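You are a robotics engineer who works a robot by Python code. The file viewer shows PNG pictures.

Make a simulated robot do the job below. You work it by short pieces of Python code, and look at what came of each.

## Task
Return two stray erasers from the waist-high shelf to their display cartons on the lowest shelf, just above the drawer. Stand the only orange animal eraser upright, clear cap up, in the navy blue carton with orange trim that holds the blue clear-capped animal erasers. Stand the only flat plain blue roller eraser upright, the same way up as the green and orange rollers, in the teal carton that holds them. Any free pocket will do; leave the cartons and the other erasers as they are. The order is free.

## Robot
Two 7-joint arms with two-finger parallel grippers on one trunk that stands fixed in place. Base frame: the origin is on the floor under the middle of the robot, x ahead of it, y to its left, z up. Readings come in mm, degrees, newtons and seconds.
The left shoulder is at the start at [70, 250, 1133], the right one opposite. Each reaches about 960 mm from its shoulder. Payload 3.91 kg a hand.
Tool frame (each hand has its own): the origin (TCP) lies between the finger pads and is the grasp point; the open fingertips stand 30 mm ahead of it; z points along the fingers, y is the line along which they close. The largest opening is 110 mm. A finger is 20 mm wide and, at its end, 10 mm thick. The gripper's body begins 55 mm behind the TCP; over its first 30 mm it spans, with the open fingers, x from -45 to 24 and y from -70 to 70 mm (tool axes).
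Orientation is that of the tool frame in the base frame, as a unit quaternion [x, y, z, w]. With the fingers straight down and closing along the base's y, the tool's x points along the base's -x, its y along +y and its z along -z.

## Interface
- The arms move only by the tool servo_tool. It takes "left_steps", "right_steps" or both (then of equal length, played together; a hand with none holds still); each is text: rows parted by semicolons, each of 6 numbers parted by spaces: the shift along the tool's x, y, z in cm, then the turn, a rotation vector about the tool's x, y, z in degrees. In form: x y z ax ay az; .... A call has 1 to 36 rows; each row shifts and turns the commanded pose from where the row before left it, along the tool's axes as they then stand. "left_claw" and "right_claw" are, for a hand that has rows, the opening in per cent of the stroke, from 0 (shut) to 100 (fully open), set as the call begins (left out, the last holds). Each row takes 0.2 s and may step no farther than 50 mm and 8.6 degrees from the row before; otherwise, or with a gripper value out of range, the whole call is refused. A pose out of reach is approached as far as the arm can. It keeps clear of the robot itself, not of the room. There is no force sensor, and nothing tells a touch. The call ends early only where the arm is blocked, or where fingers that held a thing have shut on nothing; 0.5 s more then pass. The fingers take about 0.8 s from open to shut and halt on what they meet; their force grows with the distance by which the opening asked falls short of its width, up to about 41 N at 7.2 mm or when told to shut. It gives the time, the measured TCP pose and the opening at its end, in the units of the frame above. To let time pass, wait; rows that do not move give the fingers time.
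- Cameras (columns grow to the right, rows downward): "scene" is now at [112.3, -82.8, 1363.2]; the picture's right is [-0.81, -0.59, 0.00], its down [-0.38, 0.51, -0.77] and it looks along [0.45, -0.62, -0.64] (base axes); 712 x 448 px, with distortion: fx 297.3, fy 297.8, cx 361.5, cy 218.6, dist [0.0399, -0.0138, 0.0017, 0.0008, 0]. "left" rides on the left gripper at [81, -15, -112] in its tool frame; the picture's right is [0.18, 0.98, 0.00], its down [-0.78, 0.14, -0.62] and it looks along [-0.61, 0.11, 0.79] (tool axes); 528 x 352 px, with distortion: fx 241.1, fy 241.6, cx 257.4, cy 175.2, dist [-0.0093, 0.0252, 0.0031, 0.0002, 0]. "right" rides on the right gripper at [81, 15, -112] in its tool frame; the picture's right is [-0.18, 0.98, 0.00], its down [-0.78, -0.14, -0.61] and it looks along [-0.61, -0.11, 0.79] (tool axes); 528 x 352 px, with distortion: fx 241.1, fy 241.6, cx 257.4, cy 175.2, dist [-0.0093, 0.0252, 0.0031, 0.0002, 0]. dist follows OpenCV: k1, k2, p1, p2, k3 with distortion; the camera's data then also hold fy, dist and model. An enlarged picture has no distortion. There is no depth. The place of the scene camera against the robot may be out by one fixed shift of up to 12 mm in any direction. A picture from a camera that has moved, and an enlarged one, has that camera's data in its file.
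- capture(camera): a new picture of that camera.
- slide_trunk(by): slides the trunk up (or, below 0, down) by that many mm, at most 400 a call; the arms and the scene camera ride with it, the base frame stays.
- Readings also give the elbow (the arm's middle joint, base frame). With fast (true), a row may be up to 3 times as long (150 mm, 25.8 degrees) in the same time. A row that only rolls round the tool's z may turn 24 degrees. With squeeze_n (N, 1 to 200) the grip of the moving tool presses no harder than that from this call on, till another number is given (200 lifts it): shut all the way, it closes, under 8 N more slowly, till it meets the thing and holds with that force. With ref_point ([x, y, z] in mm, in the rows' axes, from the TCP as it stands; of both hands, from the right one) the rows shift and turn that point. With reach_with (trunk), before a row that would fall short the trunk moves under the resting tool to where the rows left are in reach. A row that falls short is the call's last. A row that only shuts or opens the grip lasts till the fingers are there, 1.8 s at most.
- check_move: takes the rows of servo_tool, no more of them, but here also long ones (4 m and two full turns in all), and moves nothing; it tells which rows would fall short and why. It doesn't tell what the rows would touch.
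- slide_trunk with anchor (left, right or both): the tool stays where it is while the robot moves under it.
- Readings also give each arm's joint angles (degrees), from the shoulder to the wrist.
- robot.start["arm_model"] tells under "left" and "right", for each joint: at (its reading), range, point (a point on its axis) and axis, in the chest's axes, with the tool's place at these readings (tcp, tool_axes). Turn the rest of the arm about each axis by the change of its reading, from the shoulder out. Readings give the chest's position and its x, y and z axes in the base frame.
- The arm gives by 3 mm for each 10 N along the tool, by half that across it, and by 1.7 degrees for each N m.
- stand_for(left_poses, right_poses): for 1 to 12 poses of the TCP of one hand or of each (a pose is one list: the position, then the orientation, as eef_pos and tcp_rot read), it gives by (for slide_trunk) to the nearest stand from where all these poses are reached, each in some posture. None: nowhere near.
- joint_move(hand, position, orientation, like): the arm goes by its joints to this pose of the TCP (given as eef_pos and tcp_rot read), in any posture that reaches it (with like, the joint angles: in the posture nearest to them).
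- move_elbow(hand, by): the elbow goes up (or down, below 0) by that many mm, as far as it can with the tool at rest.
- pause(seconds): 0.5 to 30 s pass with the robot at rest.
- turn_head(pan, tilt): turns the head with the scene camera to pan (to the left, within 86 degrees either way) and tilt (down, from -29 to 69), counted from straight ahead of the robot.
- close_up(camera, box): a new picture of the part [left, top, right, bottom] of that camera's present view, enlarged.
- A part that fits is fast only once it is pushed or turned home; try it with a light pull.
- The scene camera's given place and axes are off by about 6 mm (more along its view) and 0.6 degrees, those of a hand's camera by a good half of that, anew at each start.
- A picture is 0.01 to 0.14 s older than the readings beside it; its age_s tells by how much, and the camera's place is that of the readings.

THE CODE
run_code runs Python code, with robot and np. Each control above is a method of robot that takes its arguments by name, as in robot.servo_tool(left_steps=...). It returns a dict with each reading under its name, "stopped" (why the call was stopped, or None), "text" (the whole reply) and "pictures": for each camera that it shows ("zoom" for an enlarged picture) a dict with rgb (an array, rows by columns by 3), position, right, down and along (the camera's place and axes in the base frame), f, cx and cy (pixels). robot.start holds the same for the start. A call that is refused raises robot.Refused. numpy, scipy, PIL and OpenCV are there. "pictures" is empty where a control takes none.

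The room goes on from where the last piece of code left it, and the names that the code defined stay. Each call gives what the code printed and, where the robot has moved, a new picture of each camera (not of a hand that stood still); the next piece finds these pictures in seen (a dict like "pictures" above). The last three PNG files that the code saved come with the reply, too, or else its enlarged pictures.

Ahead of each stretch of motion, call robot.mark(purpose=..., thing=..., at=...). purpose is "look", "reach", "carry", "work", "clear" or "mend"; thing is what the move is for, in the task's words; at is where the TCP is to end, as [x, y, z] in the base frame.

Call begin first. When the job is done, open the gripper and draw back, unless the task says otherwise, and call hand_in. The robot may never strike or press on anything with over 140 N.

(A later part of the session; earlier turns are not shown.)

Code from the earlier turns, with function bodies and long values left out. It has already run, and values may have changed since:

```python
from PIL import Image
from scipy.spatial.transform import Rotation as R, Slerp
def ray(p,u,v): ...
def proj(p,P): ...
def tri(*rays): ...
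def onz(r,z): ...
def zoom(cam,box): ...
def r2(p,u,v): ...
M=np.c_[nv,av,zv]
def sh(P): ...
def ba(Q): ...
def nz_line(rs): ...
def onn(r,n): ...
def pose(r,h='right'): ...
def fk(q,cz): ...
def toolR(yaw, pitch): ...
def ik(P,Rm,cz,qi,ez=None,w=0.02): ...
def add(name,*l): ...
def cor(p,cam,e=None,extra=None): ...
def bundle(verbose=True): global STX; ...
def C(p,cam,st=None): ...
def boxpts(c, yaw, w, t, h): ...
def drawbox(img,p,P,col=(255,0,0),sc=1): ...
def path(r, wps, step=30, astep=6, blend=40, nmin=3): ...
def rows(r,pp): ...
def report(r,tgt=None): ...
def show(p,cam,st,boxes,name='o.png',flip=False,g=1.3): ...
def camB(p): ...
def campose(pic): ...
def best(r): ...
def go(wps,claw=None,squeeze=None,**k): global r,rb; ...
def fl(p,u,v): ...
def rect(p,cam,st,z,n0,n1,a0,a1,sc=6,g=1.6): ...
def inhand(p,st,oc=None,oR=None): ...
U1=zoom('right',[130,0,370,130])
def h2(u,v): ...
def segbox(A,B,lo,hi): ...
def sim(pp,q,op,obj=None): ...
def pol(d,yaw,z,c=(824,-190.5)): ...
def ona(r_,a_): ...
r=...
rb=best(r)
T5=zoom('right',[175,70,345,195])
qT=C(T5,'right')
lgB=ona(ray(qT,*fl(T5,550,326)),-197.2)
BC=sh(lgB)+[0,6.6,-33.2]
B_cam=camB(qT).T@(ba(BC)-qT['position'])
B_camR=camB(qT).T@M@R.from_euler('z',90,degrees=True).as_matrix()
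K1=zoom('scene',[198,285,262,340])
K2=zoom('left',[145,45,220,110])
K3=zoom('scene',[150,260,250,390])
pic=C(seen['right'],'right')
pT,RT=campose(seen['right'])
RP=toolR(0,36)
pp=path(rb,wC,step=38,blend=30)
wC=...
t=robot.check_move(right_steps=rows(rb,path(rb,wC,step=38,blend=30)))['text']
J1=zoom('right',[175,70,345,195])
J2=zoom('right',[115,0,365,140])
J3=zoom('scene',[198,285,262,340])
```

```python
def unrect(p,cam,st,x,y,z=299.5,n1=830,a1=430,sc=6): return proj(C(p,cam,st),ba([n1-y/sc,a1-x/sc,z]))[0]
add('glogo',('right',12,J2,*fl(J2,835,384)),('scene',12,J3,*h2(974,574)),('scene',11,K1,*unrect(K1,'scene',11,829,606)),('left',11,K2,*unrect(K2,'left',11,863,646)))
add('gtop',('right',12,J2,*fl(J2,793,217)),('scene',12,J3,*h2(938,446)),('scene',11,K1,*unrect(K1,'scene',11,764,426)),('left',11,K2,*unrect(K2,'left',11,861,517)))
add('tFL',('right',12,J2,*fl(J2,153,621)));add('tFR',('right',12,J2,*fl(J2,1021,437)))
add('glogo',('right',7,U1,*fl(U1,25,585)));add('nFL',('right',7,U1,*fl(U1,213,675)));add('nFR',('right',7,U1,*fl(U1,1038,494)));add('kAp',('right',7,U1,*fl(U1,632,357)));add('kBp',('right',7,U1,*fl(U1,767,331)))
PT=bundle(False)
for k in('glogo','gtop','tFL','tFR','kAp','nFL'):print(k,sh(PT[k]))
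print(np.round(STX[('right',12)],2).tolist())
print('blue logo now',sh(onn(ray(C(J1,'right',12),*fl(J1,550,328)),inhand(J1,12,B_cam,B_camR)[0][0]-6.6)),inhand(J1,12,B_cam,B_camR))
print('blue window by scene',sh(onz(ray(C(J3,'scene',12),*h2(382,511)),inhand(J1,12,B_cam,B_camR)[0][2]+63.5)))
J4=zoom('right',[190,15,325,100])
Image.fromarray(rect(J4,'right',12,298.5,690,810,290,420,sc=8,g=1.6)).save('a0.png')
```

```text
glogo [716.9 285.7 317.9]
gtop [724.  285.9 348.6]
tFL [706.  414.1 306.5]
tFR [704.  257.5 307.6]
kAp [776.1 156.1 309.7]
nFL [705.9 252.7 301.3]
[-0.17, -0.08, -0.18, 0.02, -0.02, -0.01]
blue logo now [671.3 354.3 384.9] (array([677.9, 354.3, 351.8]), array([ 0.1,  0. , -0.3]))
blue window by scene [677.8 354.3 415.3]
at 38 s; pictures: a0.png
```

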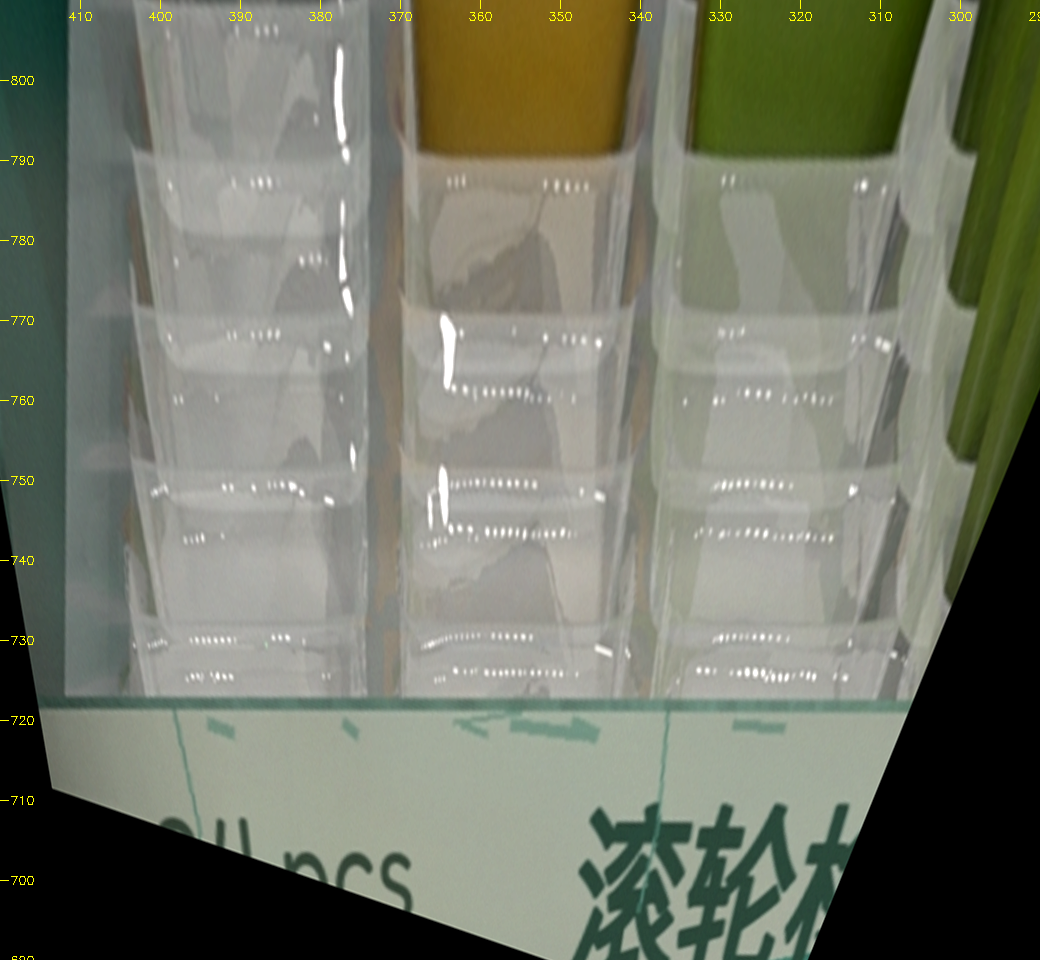

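```python
offB=sh(campose(J1)[0])-inhand(J1,None,B_cam,B_camR)[0];print(offB)
go([(ba(np.array([720,354.8,327])+offB),RP),(ba(np.array([723.3,354.8,306])+offB),RP)],step=18,blend=8)
H1=zoom('right',[110,50,330,200]);H2=zoom('scene',[198,285,262,340]);H3=zoom('left',[145,45,220,110])
print(inhand(H1,None,B_cam,B_camR))
show(H1,'right',13,[],'a0.png',True,1.6);show(H2,'scene',13,[],'a1.png');show(H3,'left',13,[],'a2.png')
```

```text
[-10.7   0.1  53.2]
 cam-derived [712.2 354.1 359. ] reading [711.9 356.2 359.8]
stopped None tcp [712.1 354.7 359.3] open 30.0 elbow [460.1  29.3 626.3] q [42.9, 10.0, -61.6, 44.0, -13.9, -66.4, 100.3] chest [4.1, -1.3, 907.6]
err [-0.5 -0.2  0.1] [-0.47, -0.07, 0.09]
(array([722.8, 353.6, 305.8]), array([-0.4,  0.1, -0. ]))
at 39 s; pictures: scene, right, a0.png, a1.png, a2.png
```

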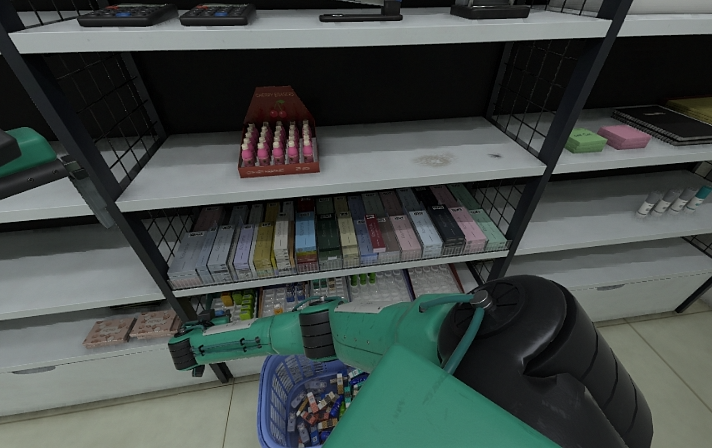

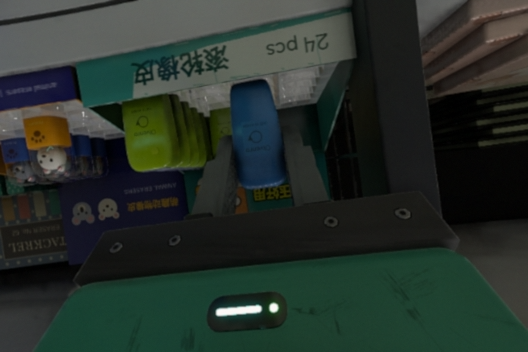

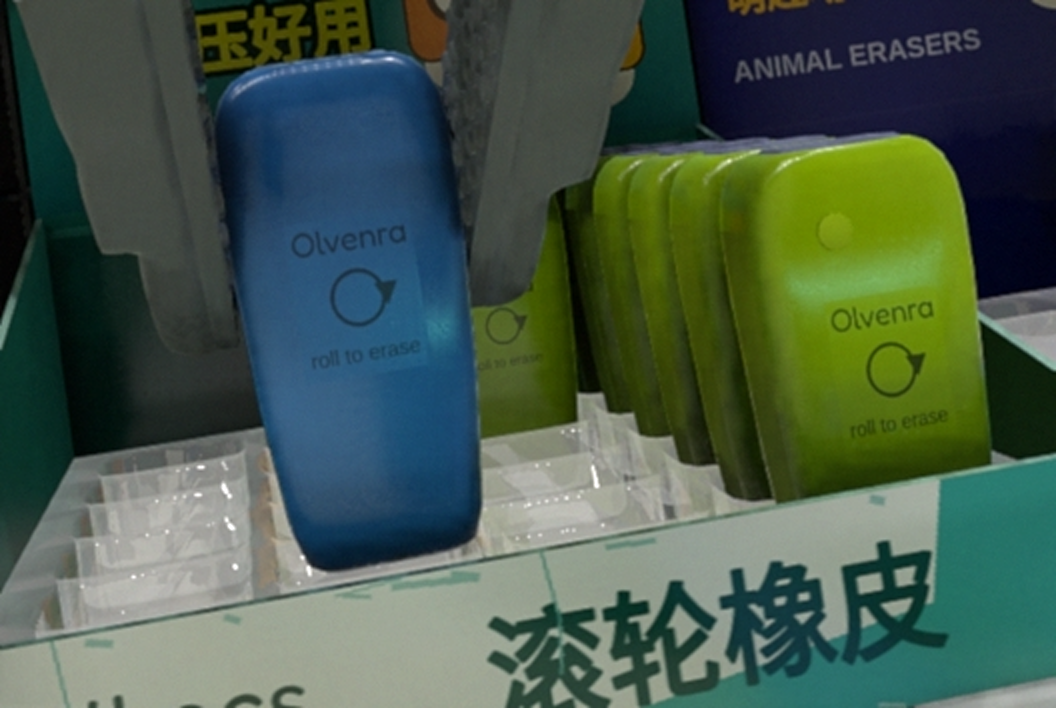

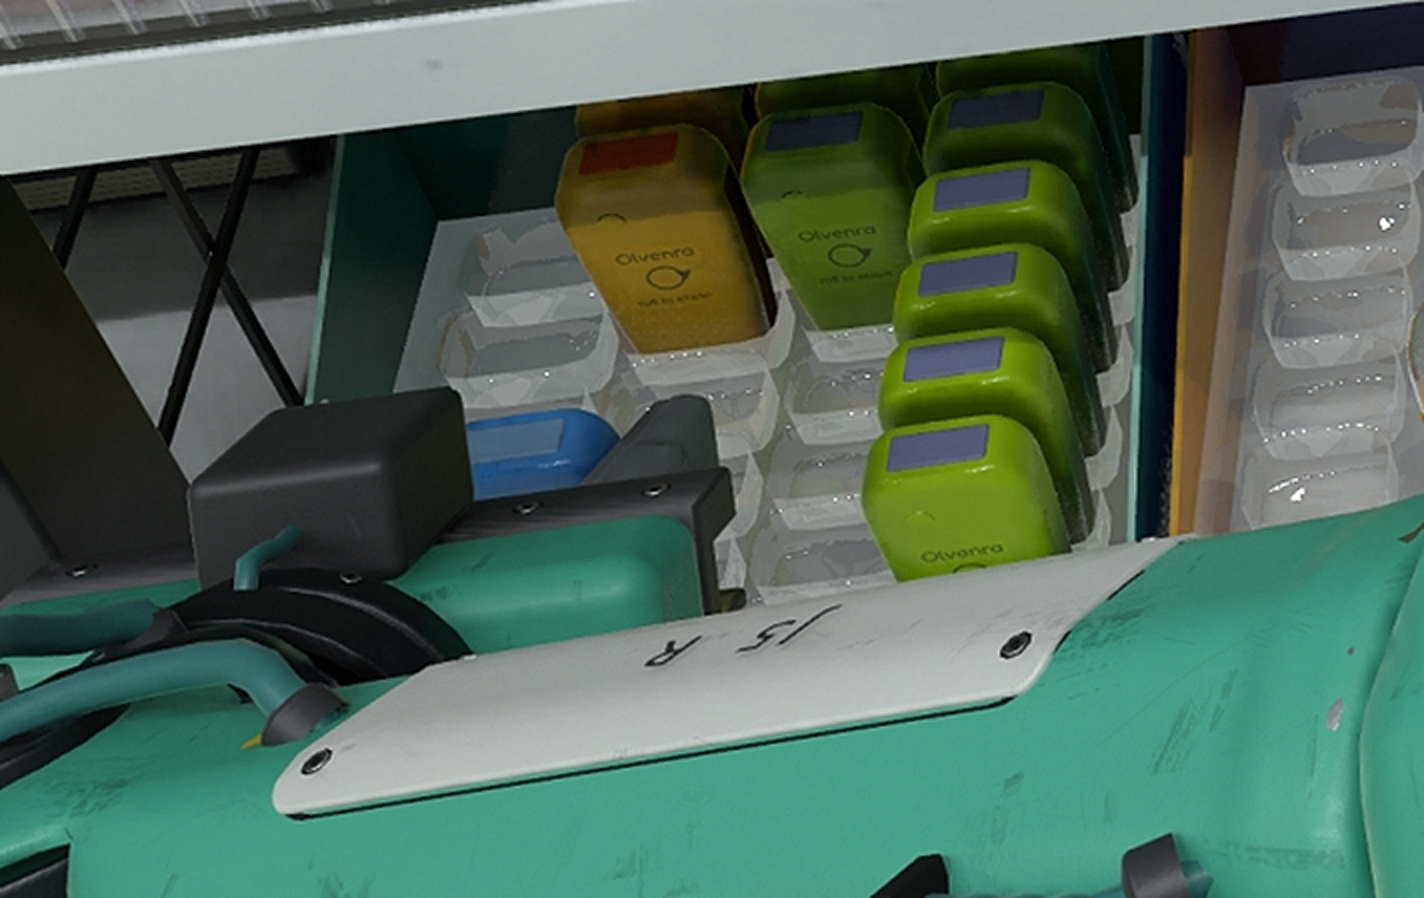

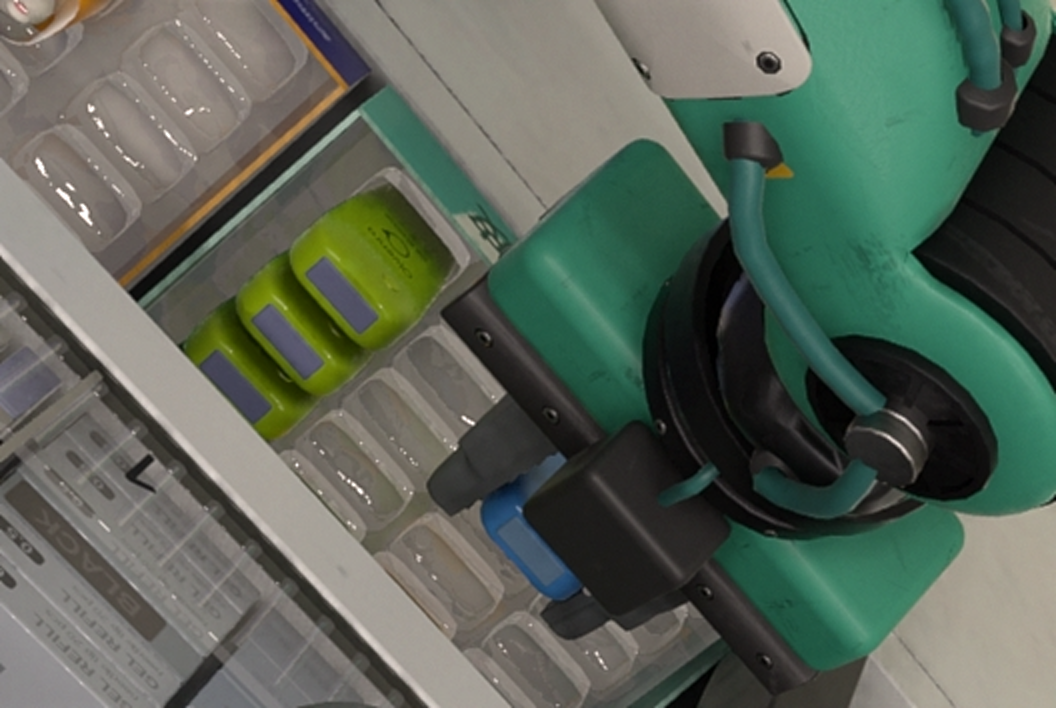

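```python
qh=C(H1,'right');bl=sh(onn(ray(qh,*fl(H1,358,297)),716.3));gl=sh(onn(ray(qh,*fl(H1,891,369)),716.9));print('logos',bl,gl,bl-gl)
dz=(bl-gl)[2]
for q_,b_,g_,o_ in((C(H2,'scene'),h2(511,438),h2(938,446),h2(629,153)),(C(H3,'left'),h2(534,551),h2(342,296),h2(236,387))):
    B_=sh(onz(ray(q_,*b_),348.6+dz));G_=sh(onz(ray(q_,*g_),348.6));print(B_,G_,B_-G_,'other',sh(onz(ray(q_,*o_),348.6)))
q_=C(H2,'scene');print('row 5 tops',[sh(onz(ray(q_,*h2(*u)),348.6)) for u in[(629,153),(814,131),(997,109)]])
```

```text
logos [716.3 353.9 338.8] [716.9 284.4 318.5] [-0.6 69.5 20.3]
[723.9 355.8 368.9] [724.4 286.  348.6] [-0.5 69.8 20.3] other [802.5 354.8 348.6]
[720.8 356.  368.9] [723.  286.2 348.6] [-2.2 69.8 20.3] other [761.6 285.9 348.6]
row 5 tops [array([802.5, 354.8, 348.6]), array([802.1, 319.8, 348.6]), array([801.7, 284.9, 348.6])]
at 39 s; pictures: none, as the robot has not moved
```

```python
p_,R_=pose(rb)
go([(p_+ba([1.3,0.1,-5]),R_),(p_+ba([1.3,0.1,-19.8]),R_)],step=6,blend=3)
H4=zoom('right',[110,50,330,200]);H5=zoom('scene',[198,285,262,340]);H6=zoom('left',[145,45,220,110])
show(H4,'right',14,[],'a0.png',True,1.6);show(H5,'scene',14,[],'a1.png');show(H6,'left',14,[],'a2.png')
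```

```text
cam-derived [712.6 355.3 338.3] reading [711.  354.9 339. ]
stopped None tcp [712.2 355.2 338.5] open 30.0 elbow [451.9  42.6 623.3] q [43.2, 7.6, -61.9, 37.9, -15.2, -62.8, 102.3] chest [4.1, -1.3, 907.6]
err [-1.3  0.4 -1. ] [-0.05, 0.06, -0.1]
at 41 s; pictures: scene, right, a0.png, a1.png, a2.png
```

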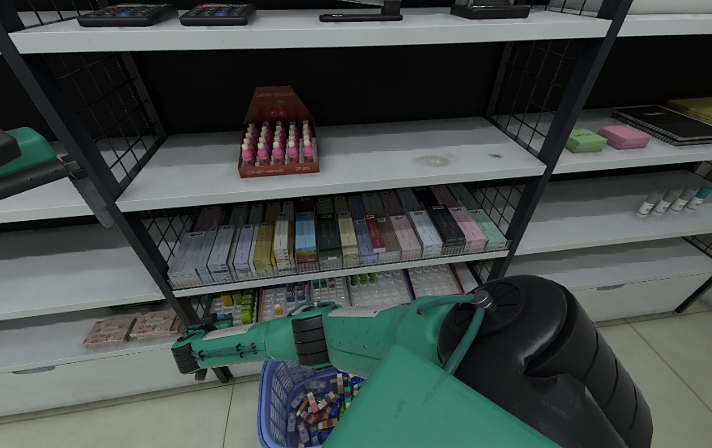

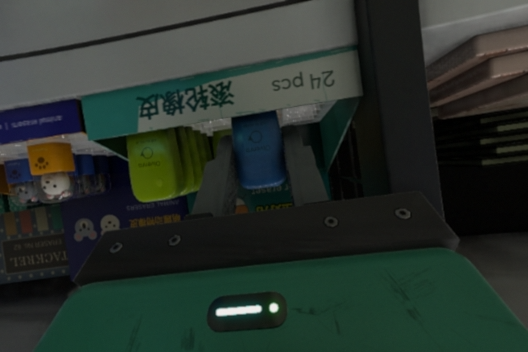

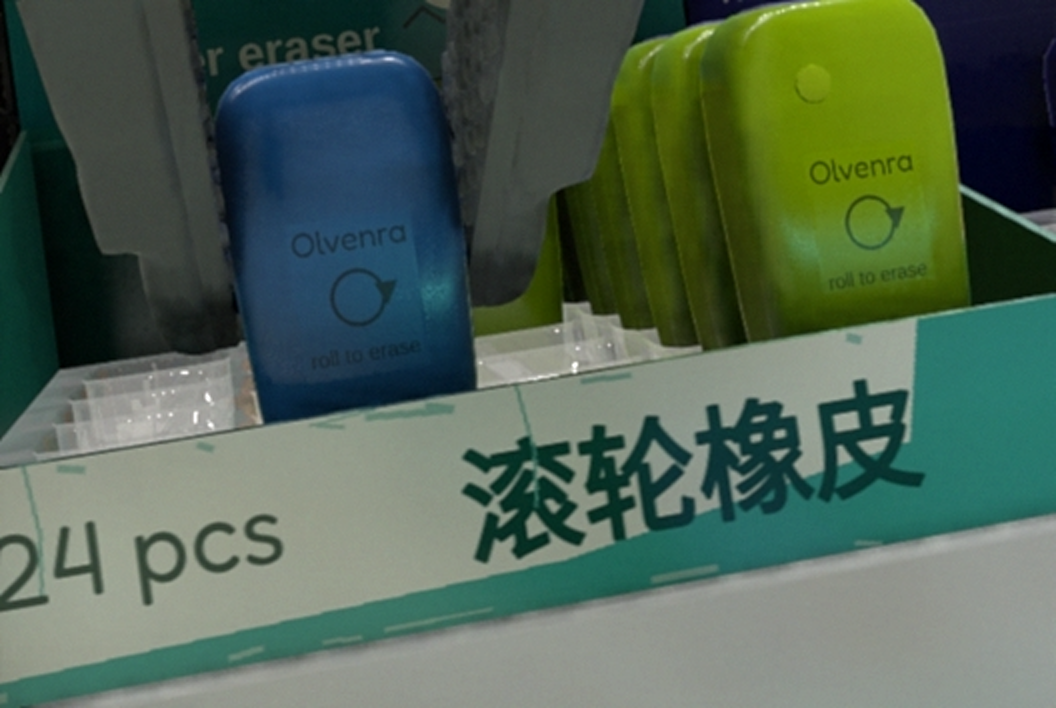

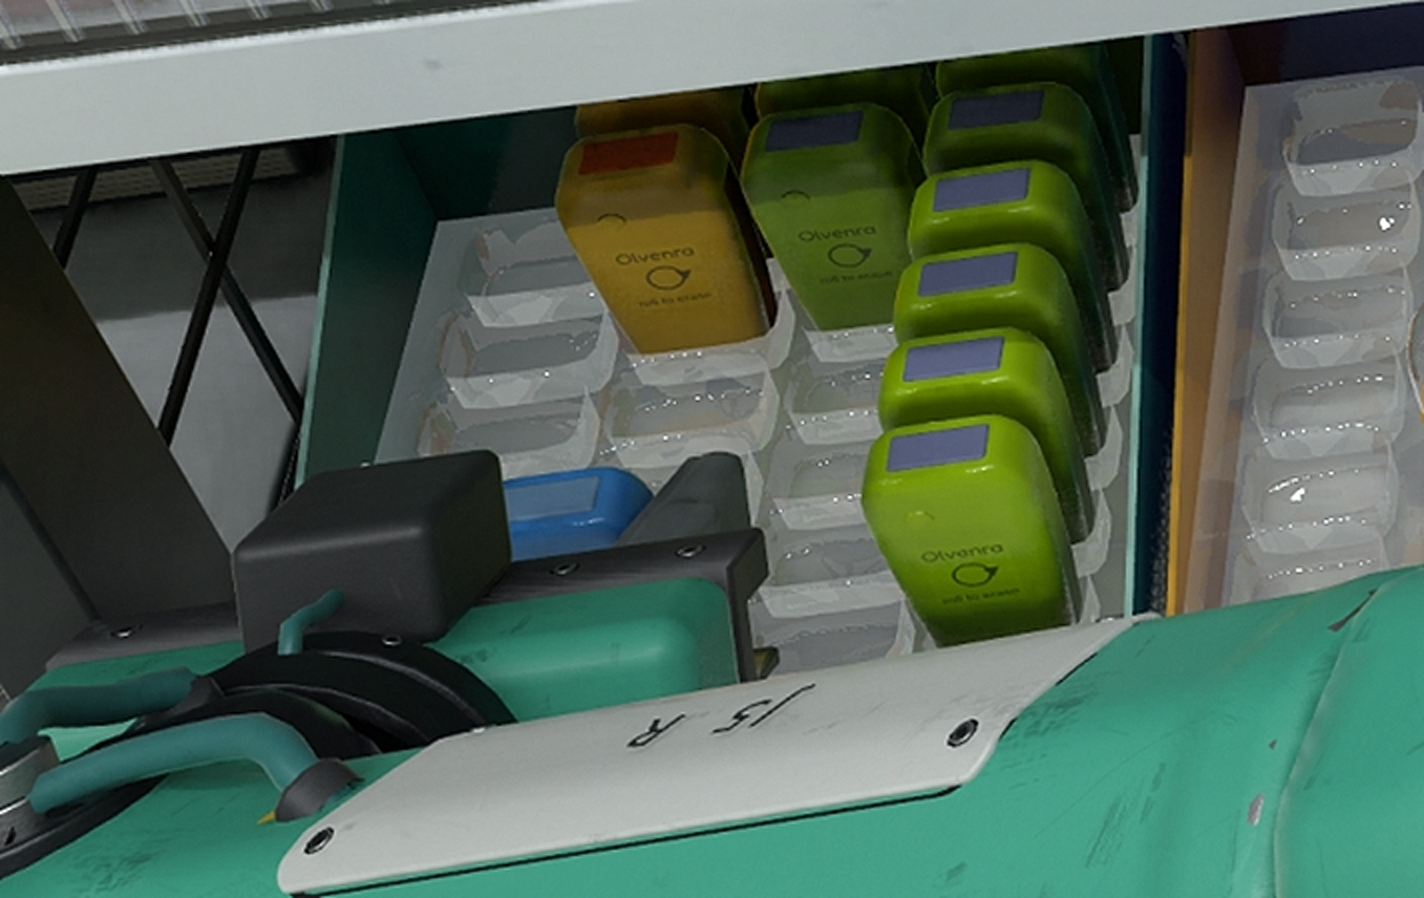

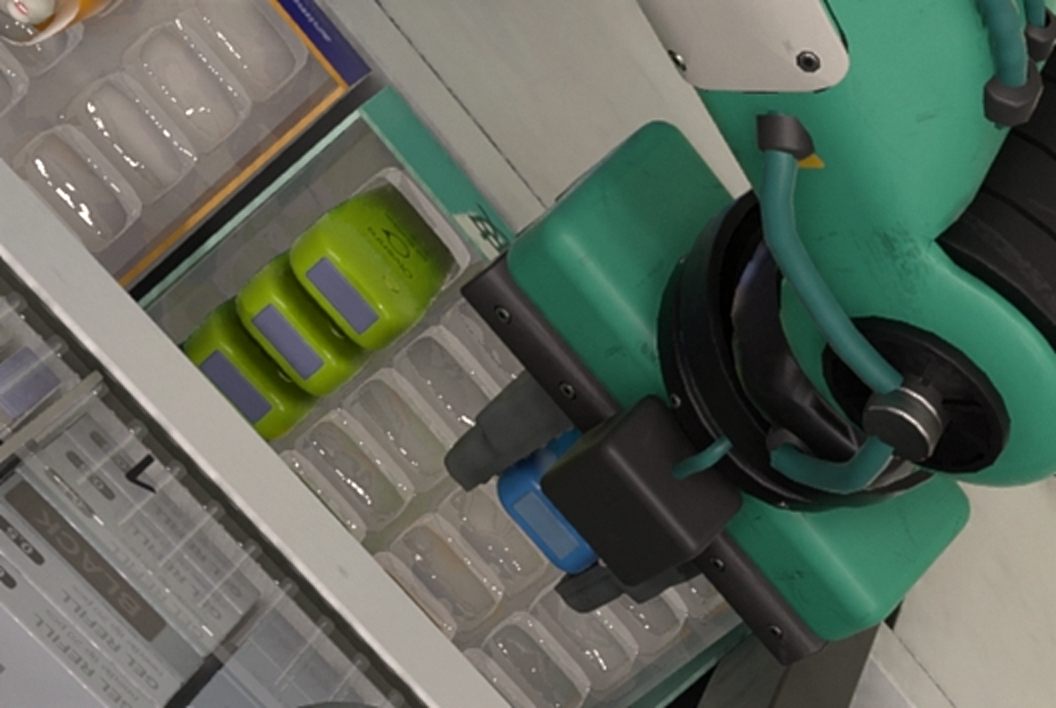

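```python
qh=C(H4,'right');d_=sh(onn(ray(qh,*fl(H4,358,297)),716.5))-sh(onn(ray(qh,*fl(H4,870,222)),716.9));print(d_);assert abs(d_[2])<2
end=ba([615,345,440])
robot.mark(purpose='clear',thing='blue roller eraser',at=end.tolist())
pp=path(rb,[(ba([672,355,378]),RP),(end,RP)],step=28,blend=15)
r=robot.servo_tool(right_steps='0 0 0 0 0 0; 0 0 0 0 0 0; 0 0 0 0 0 0; '+rows(rb,pp),right_claw=43);rb=best(r);report(rb,pp[-1])
E1=zoom('right',[60,0,340,140]);E2=zoom('scene',[195,275,325,345]);E3=zoom('left',[110,0,220,110])
show(E1,'right',15,[],'a0.png',True,1.6);show(E2,'scene',15,[],'a1.png');show(E3,'left',15,[],'a2.png')
```

```text
[-0.4 69.6  0.4]
 cam-derived [616.4 343.6 441.6] reading [615.9 343.1 440.6]
stopped None tcp [616.3 343.5 441.3] open 46.9 elbow [471.8 -24.1 606.9] q [38.4, 17.0, -62.6, 75.8, -12.7, -89.5, 97.2] chest [4.9, -1.2, 907.5]
err [ 1.3 -1.5  1.3] [0.05, 0.14, 0.02]
at 44 s; pictures: scene, right, a0.png, a1.png, a2.png
```

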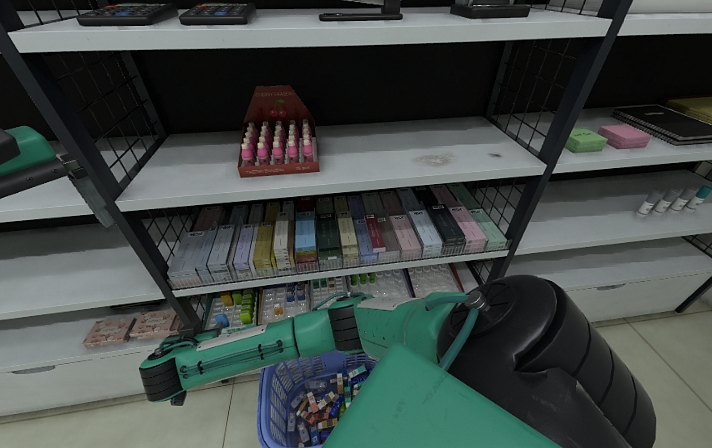

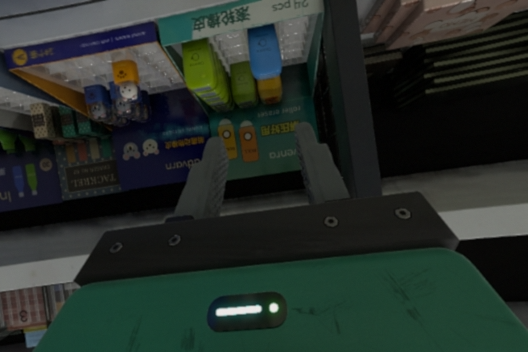

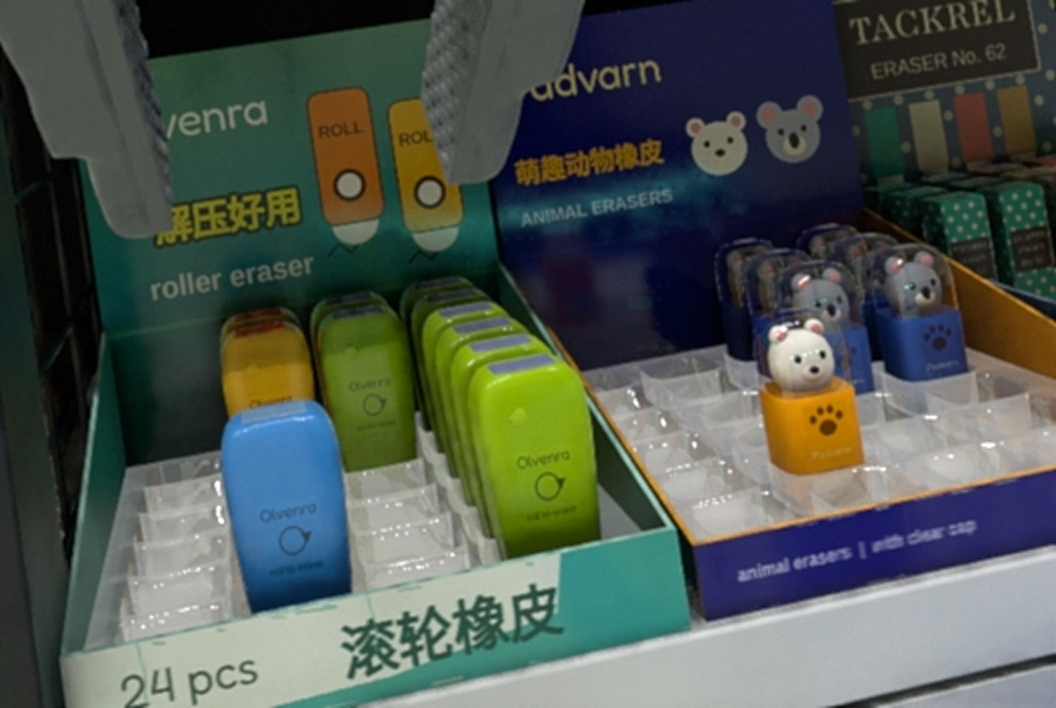

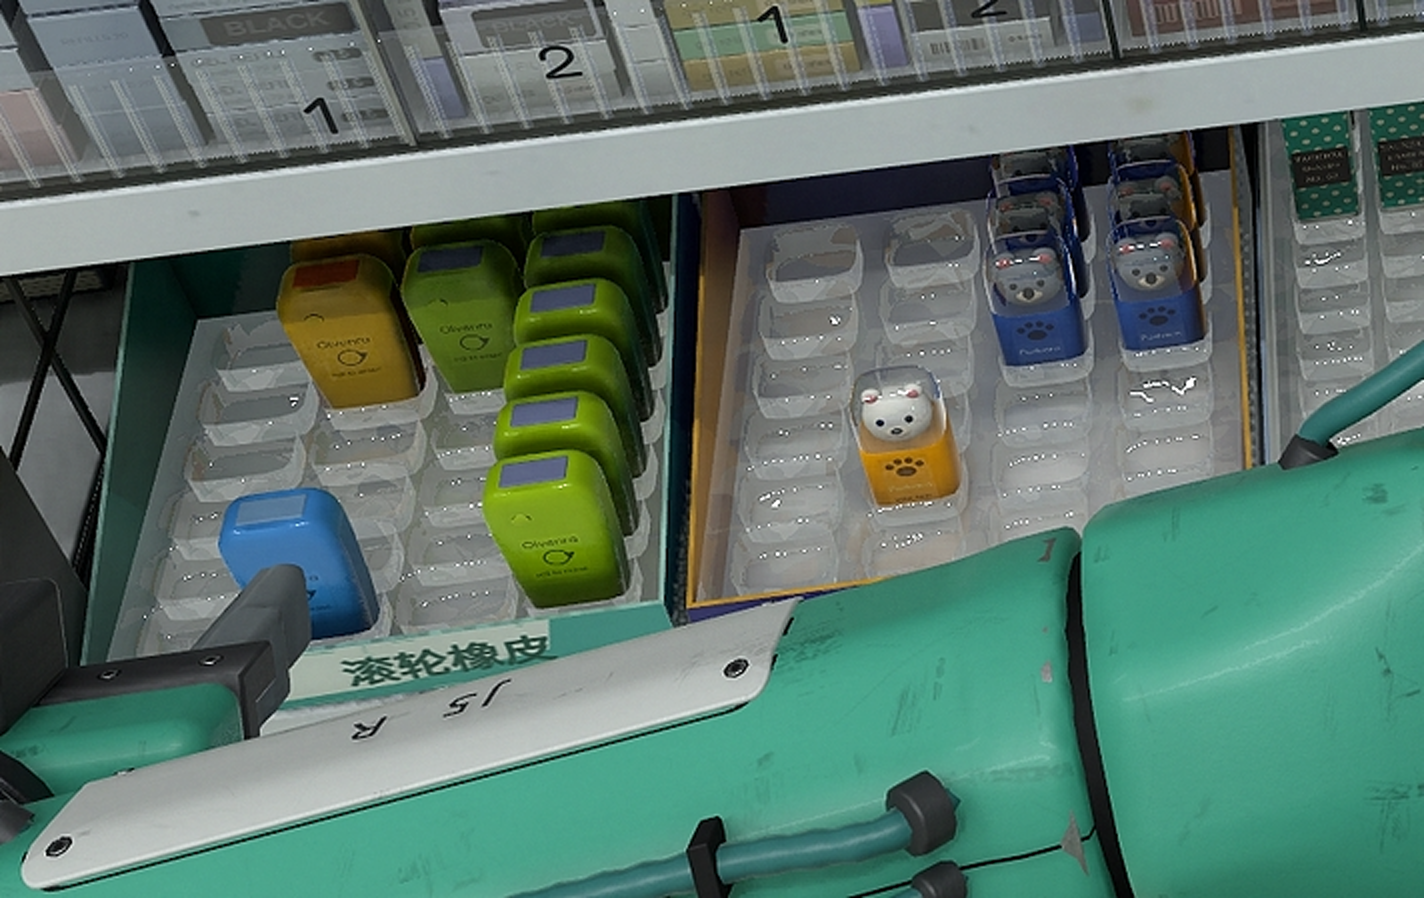

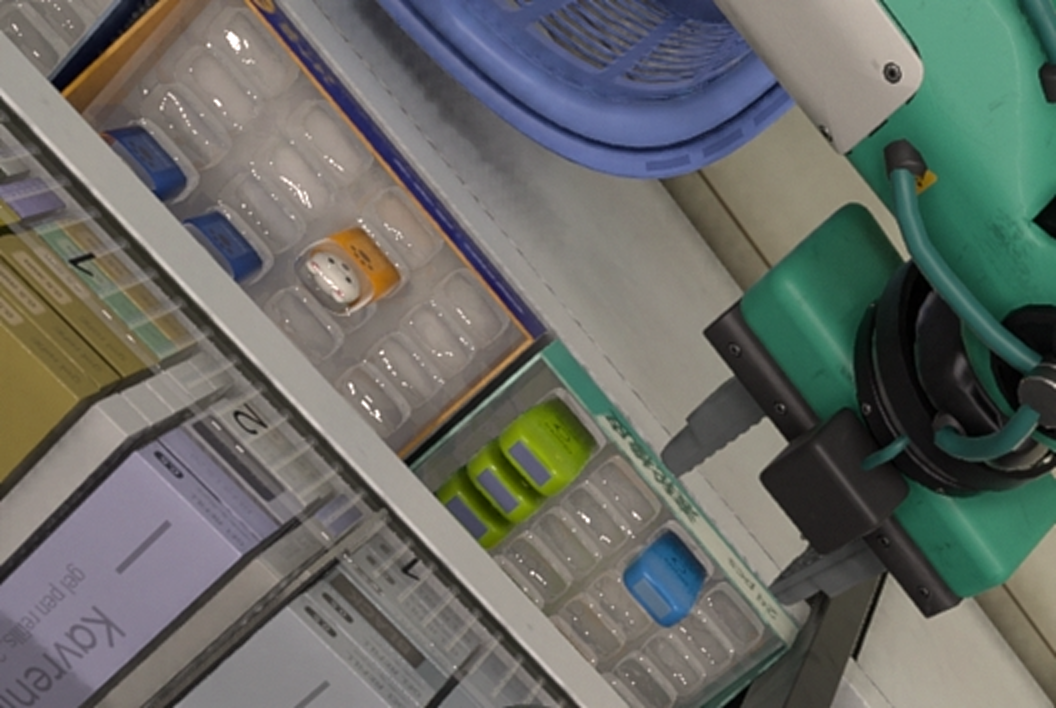

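Request:
hand_in()

```text
Handed in.
```

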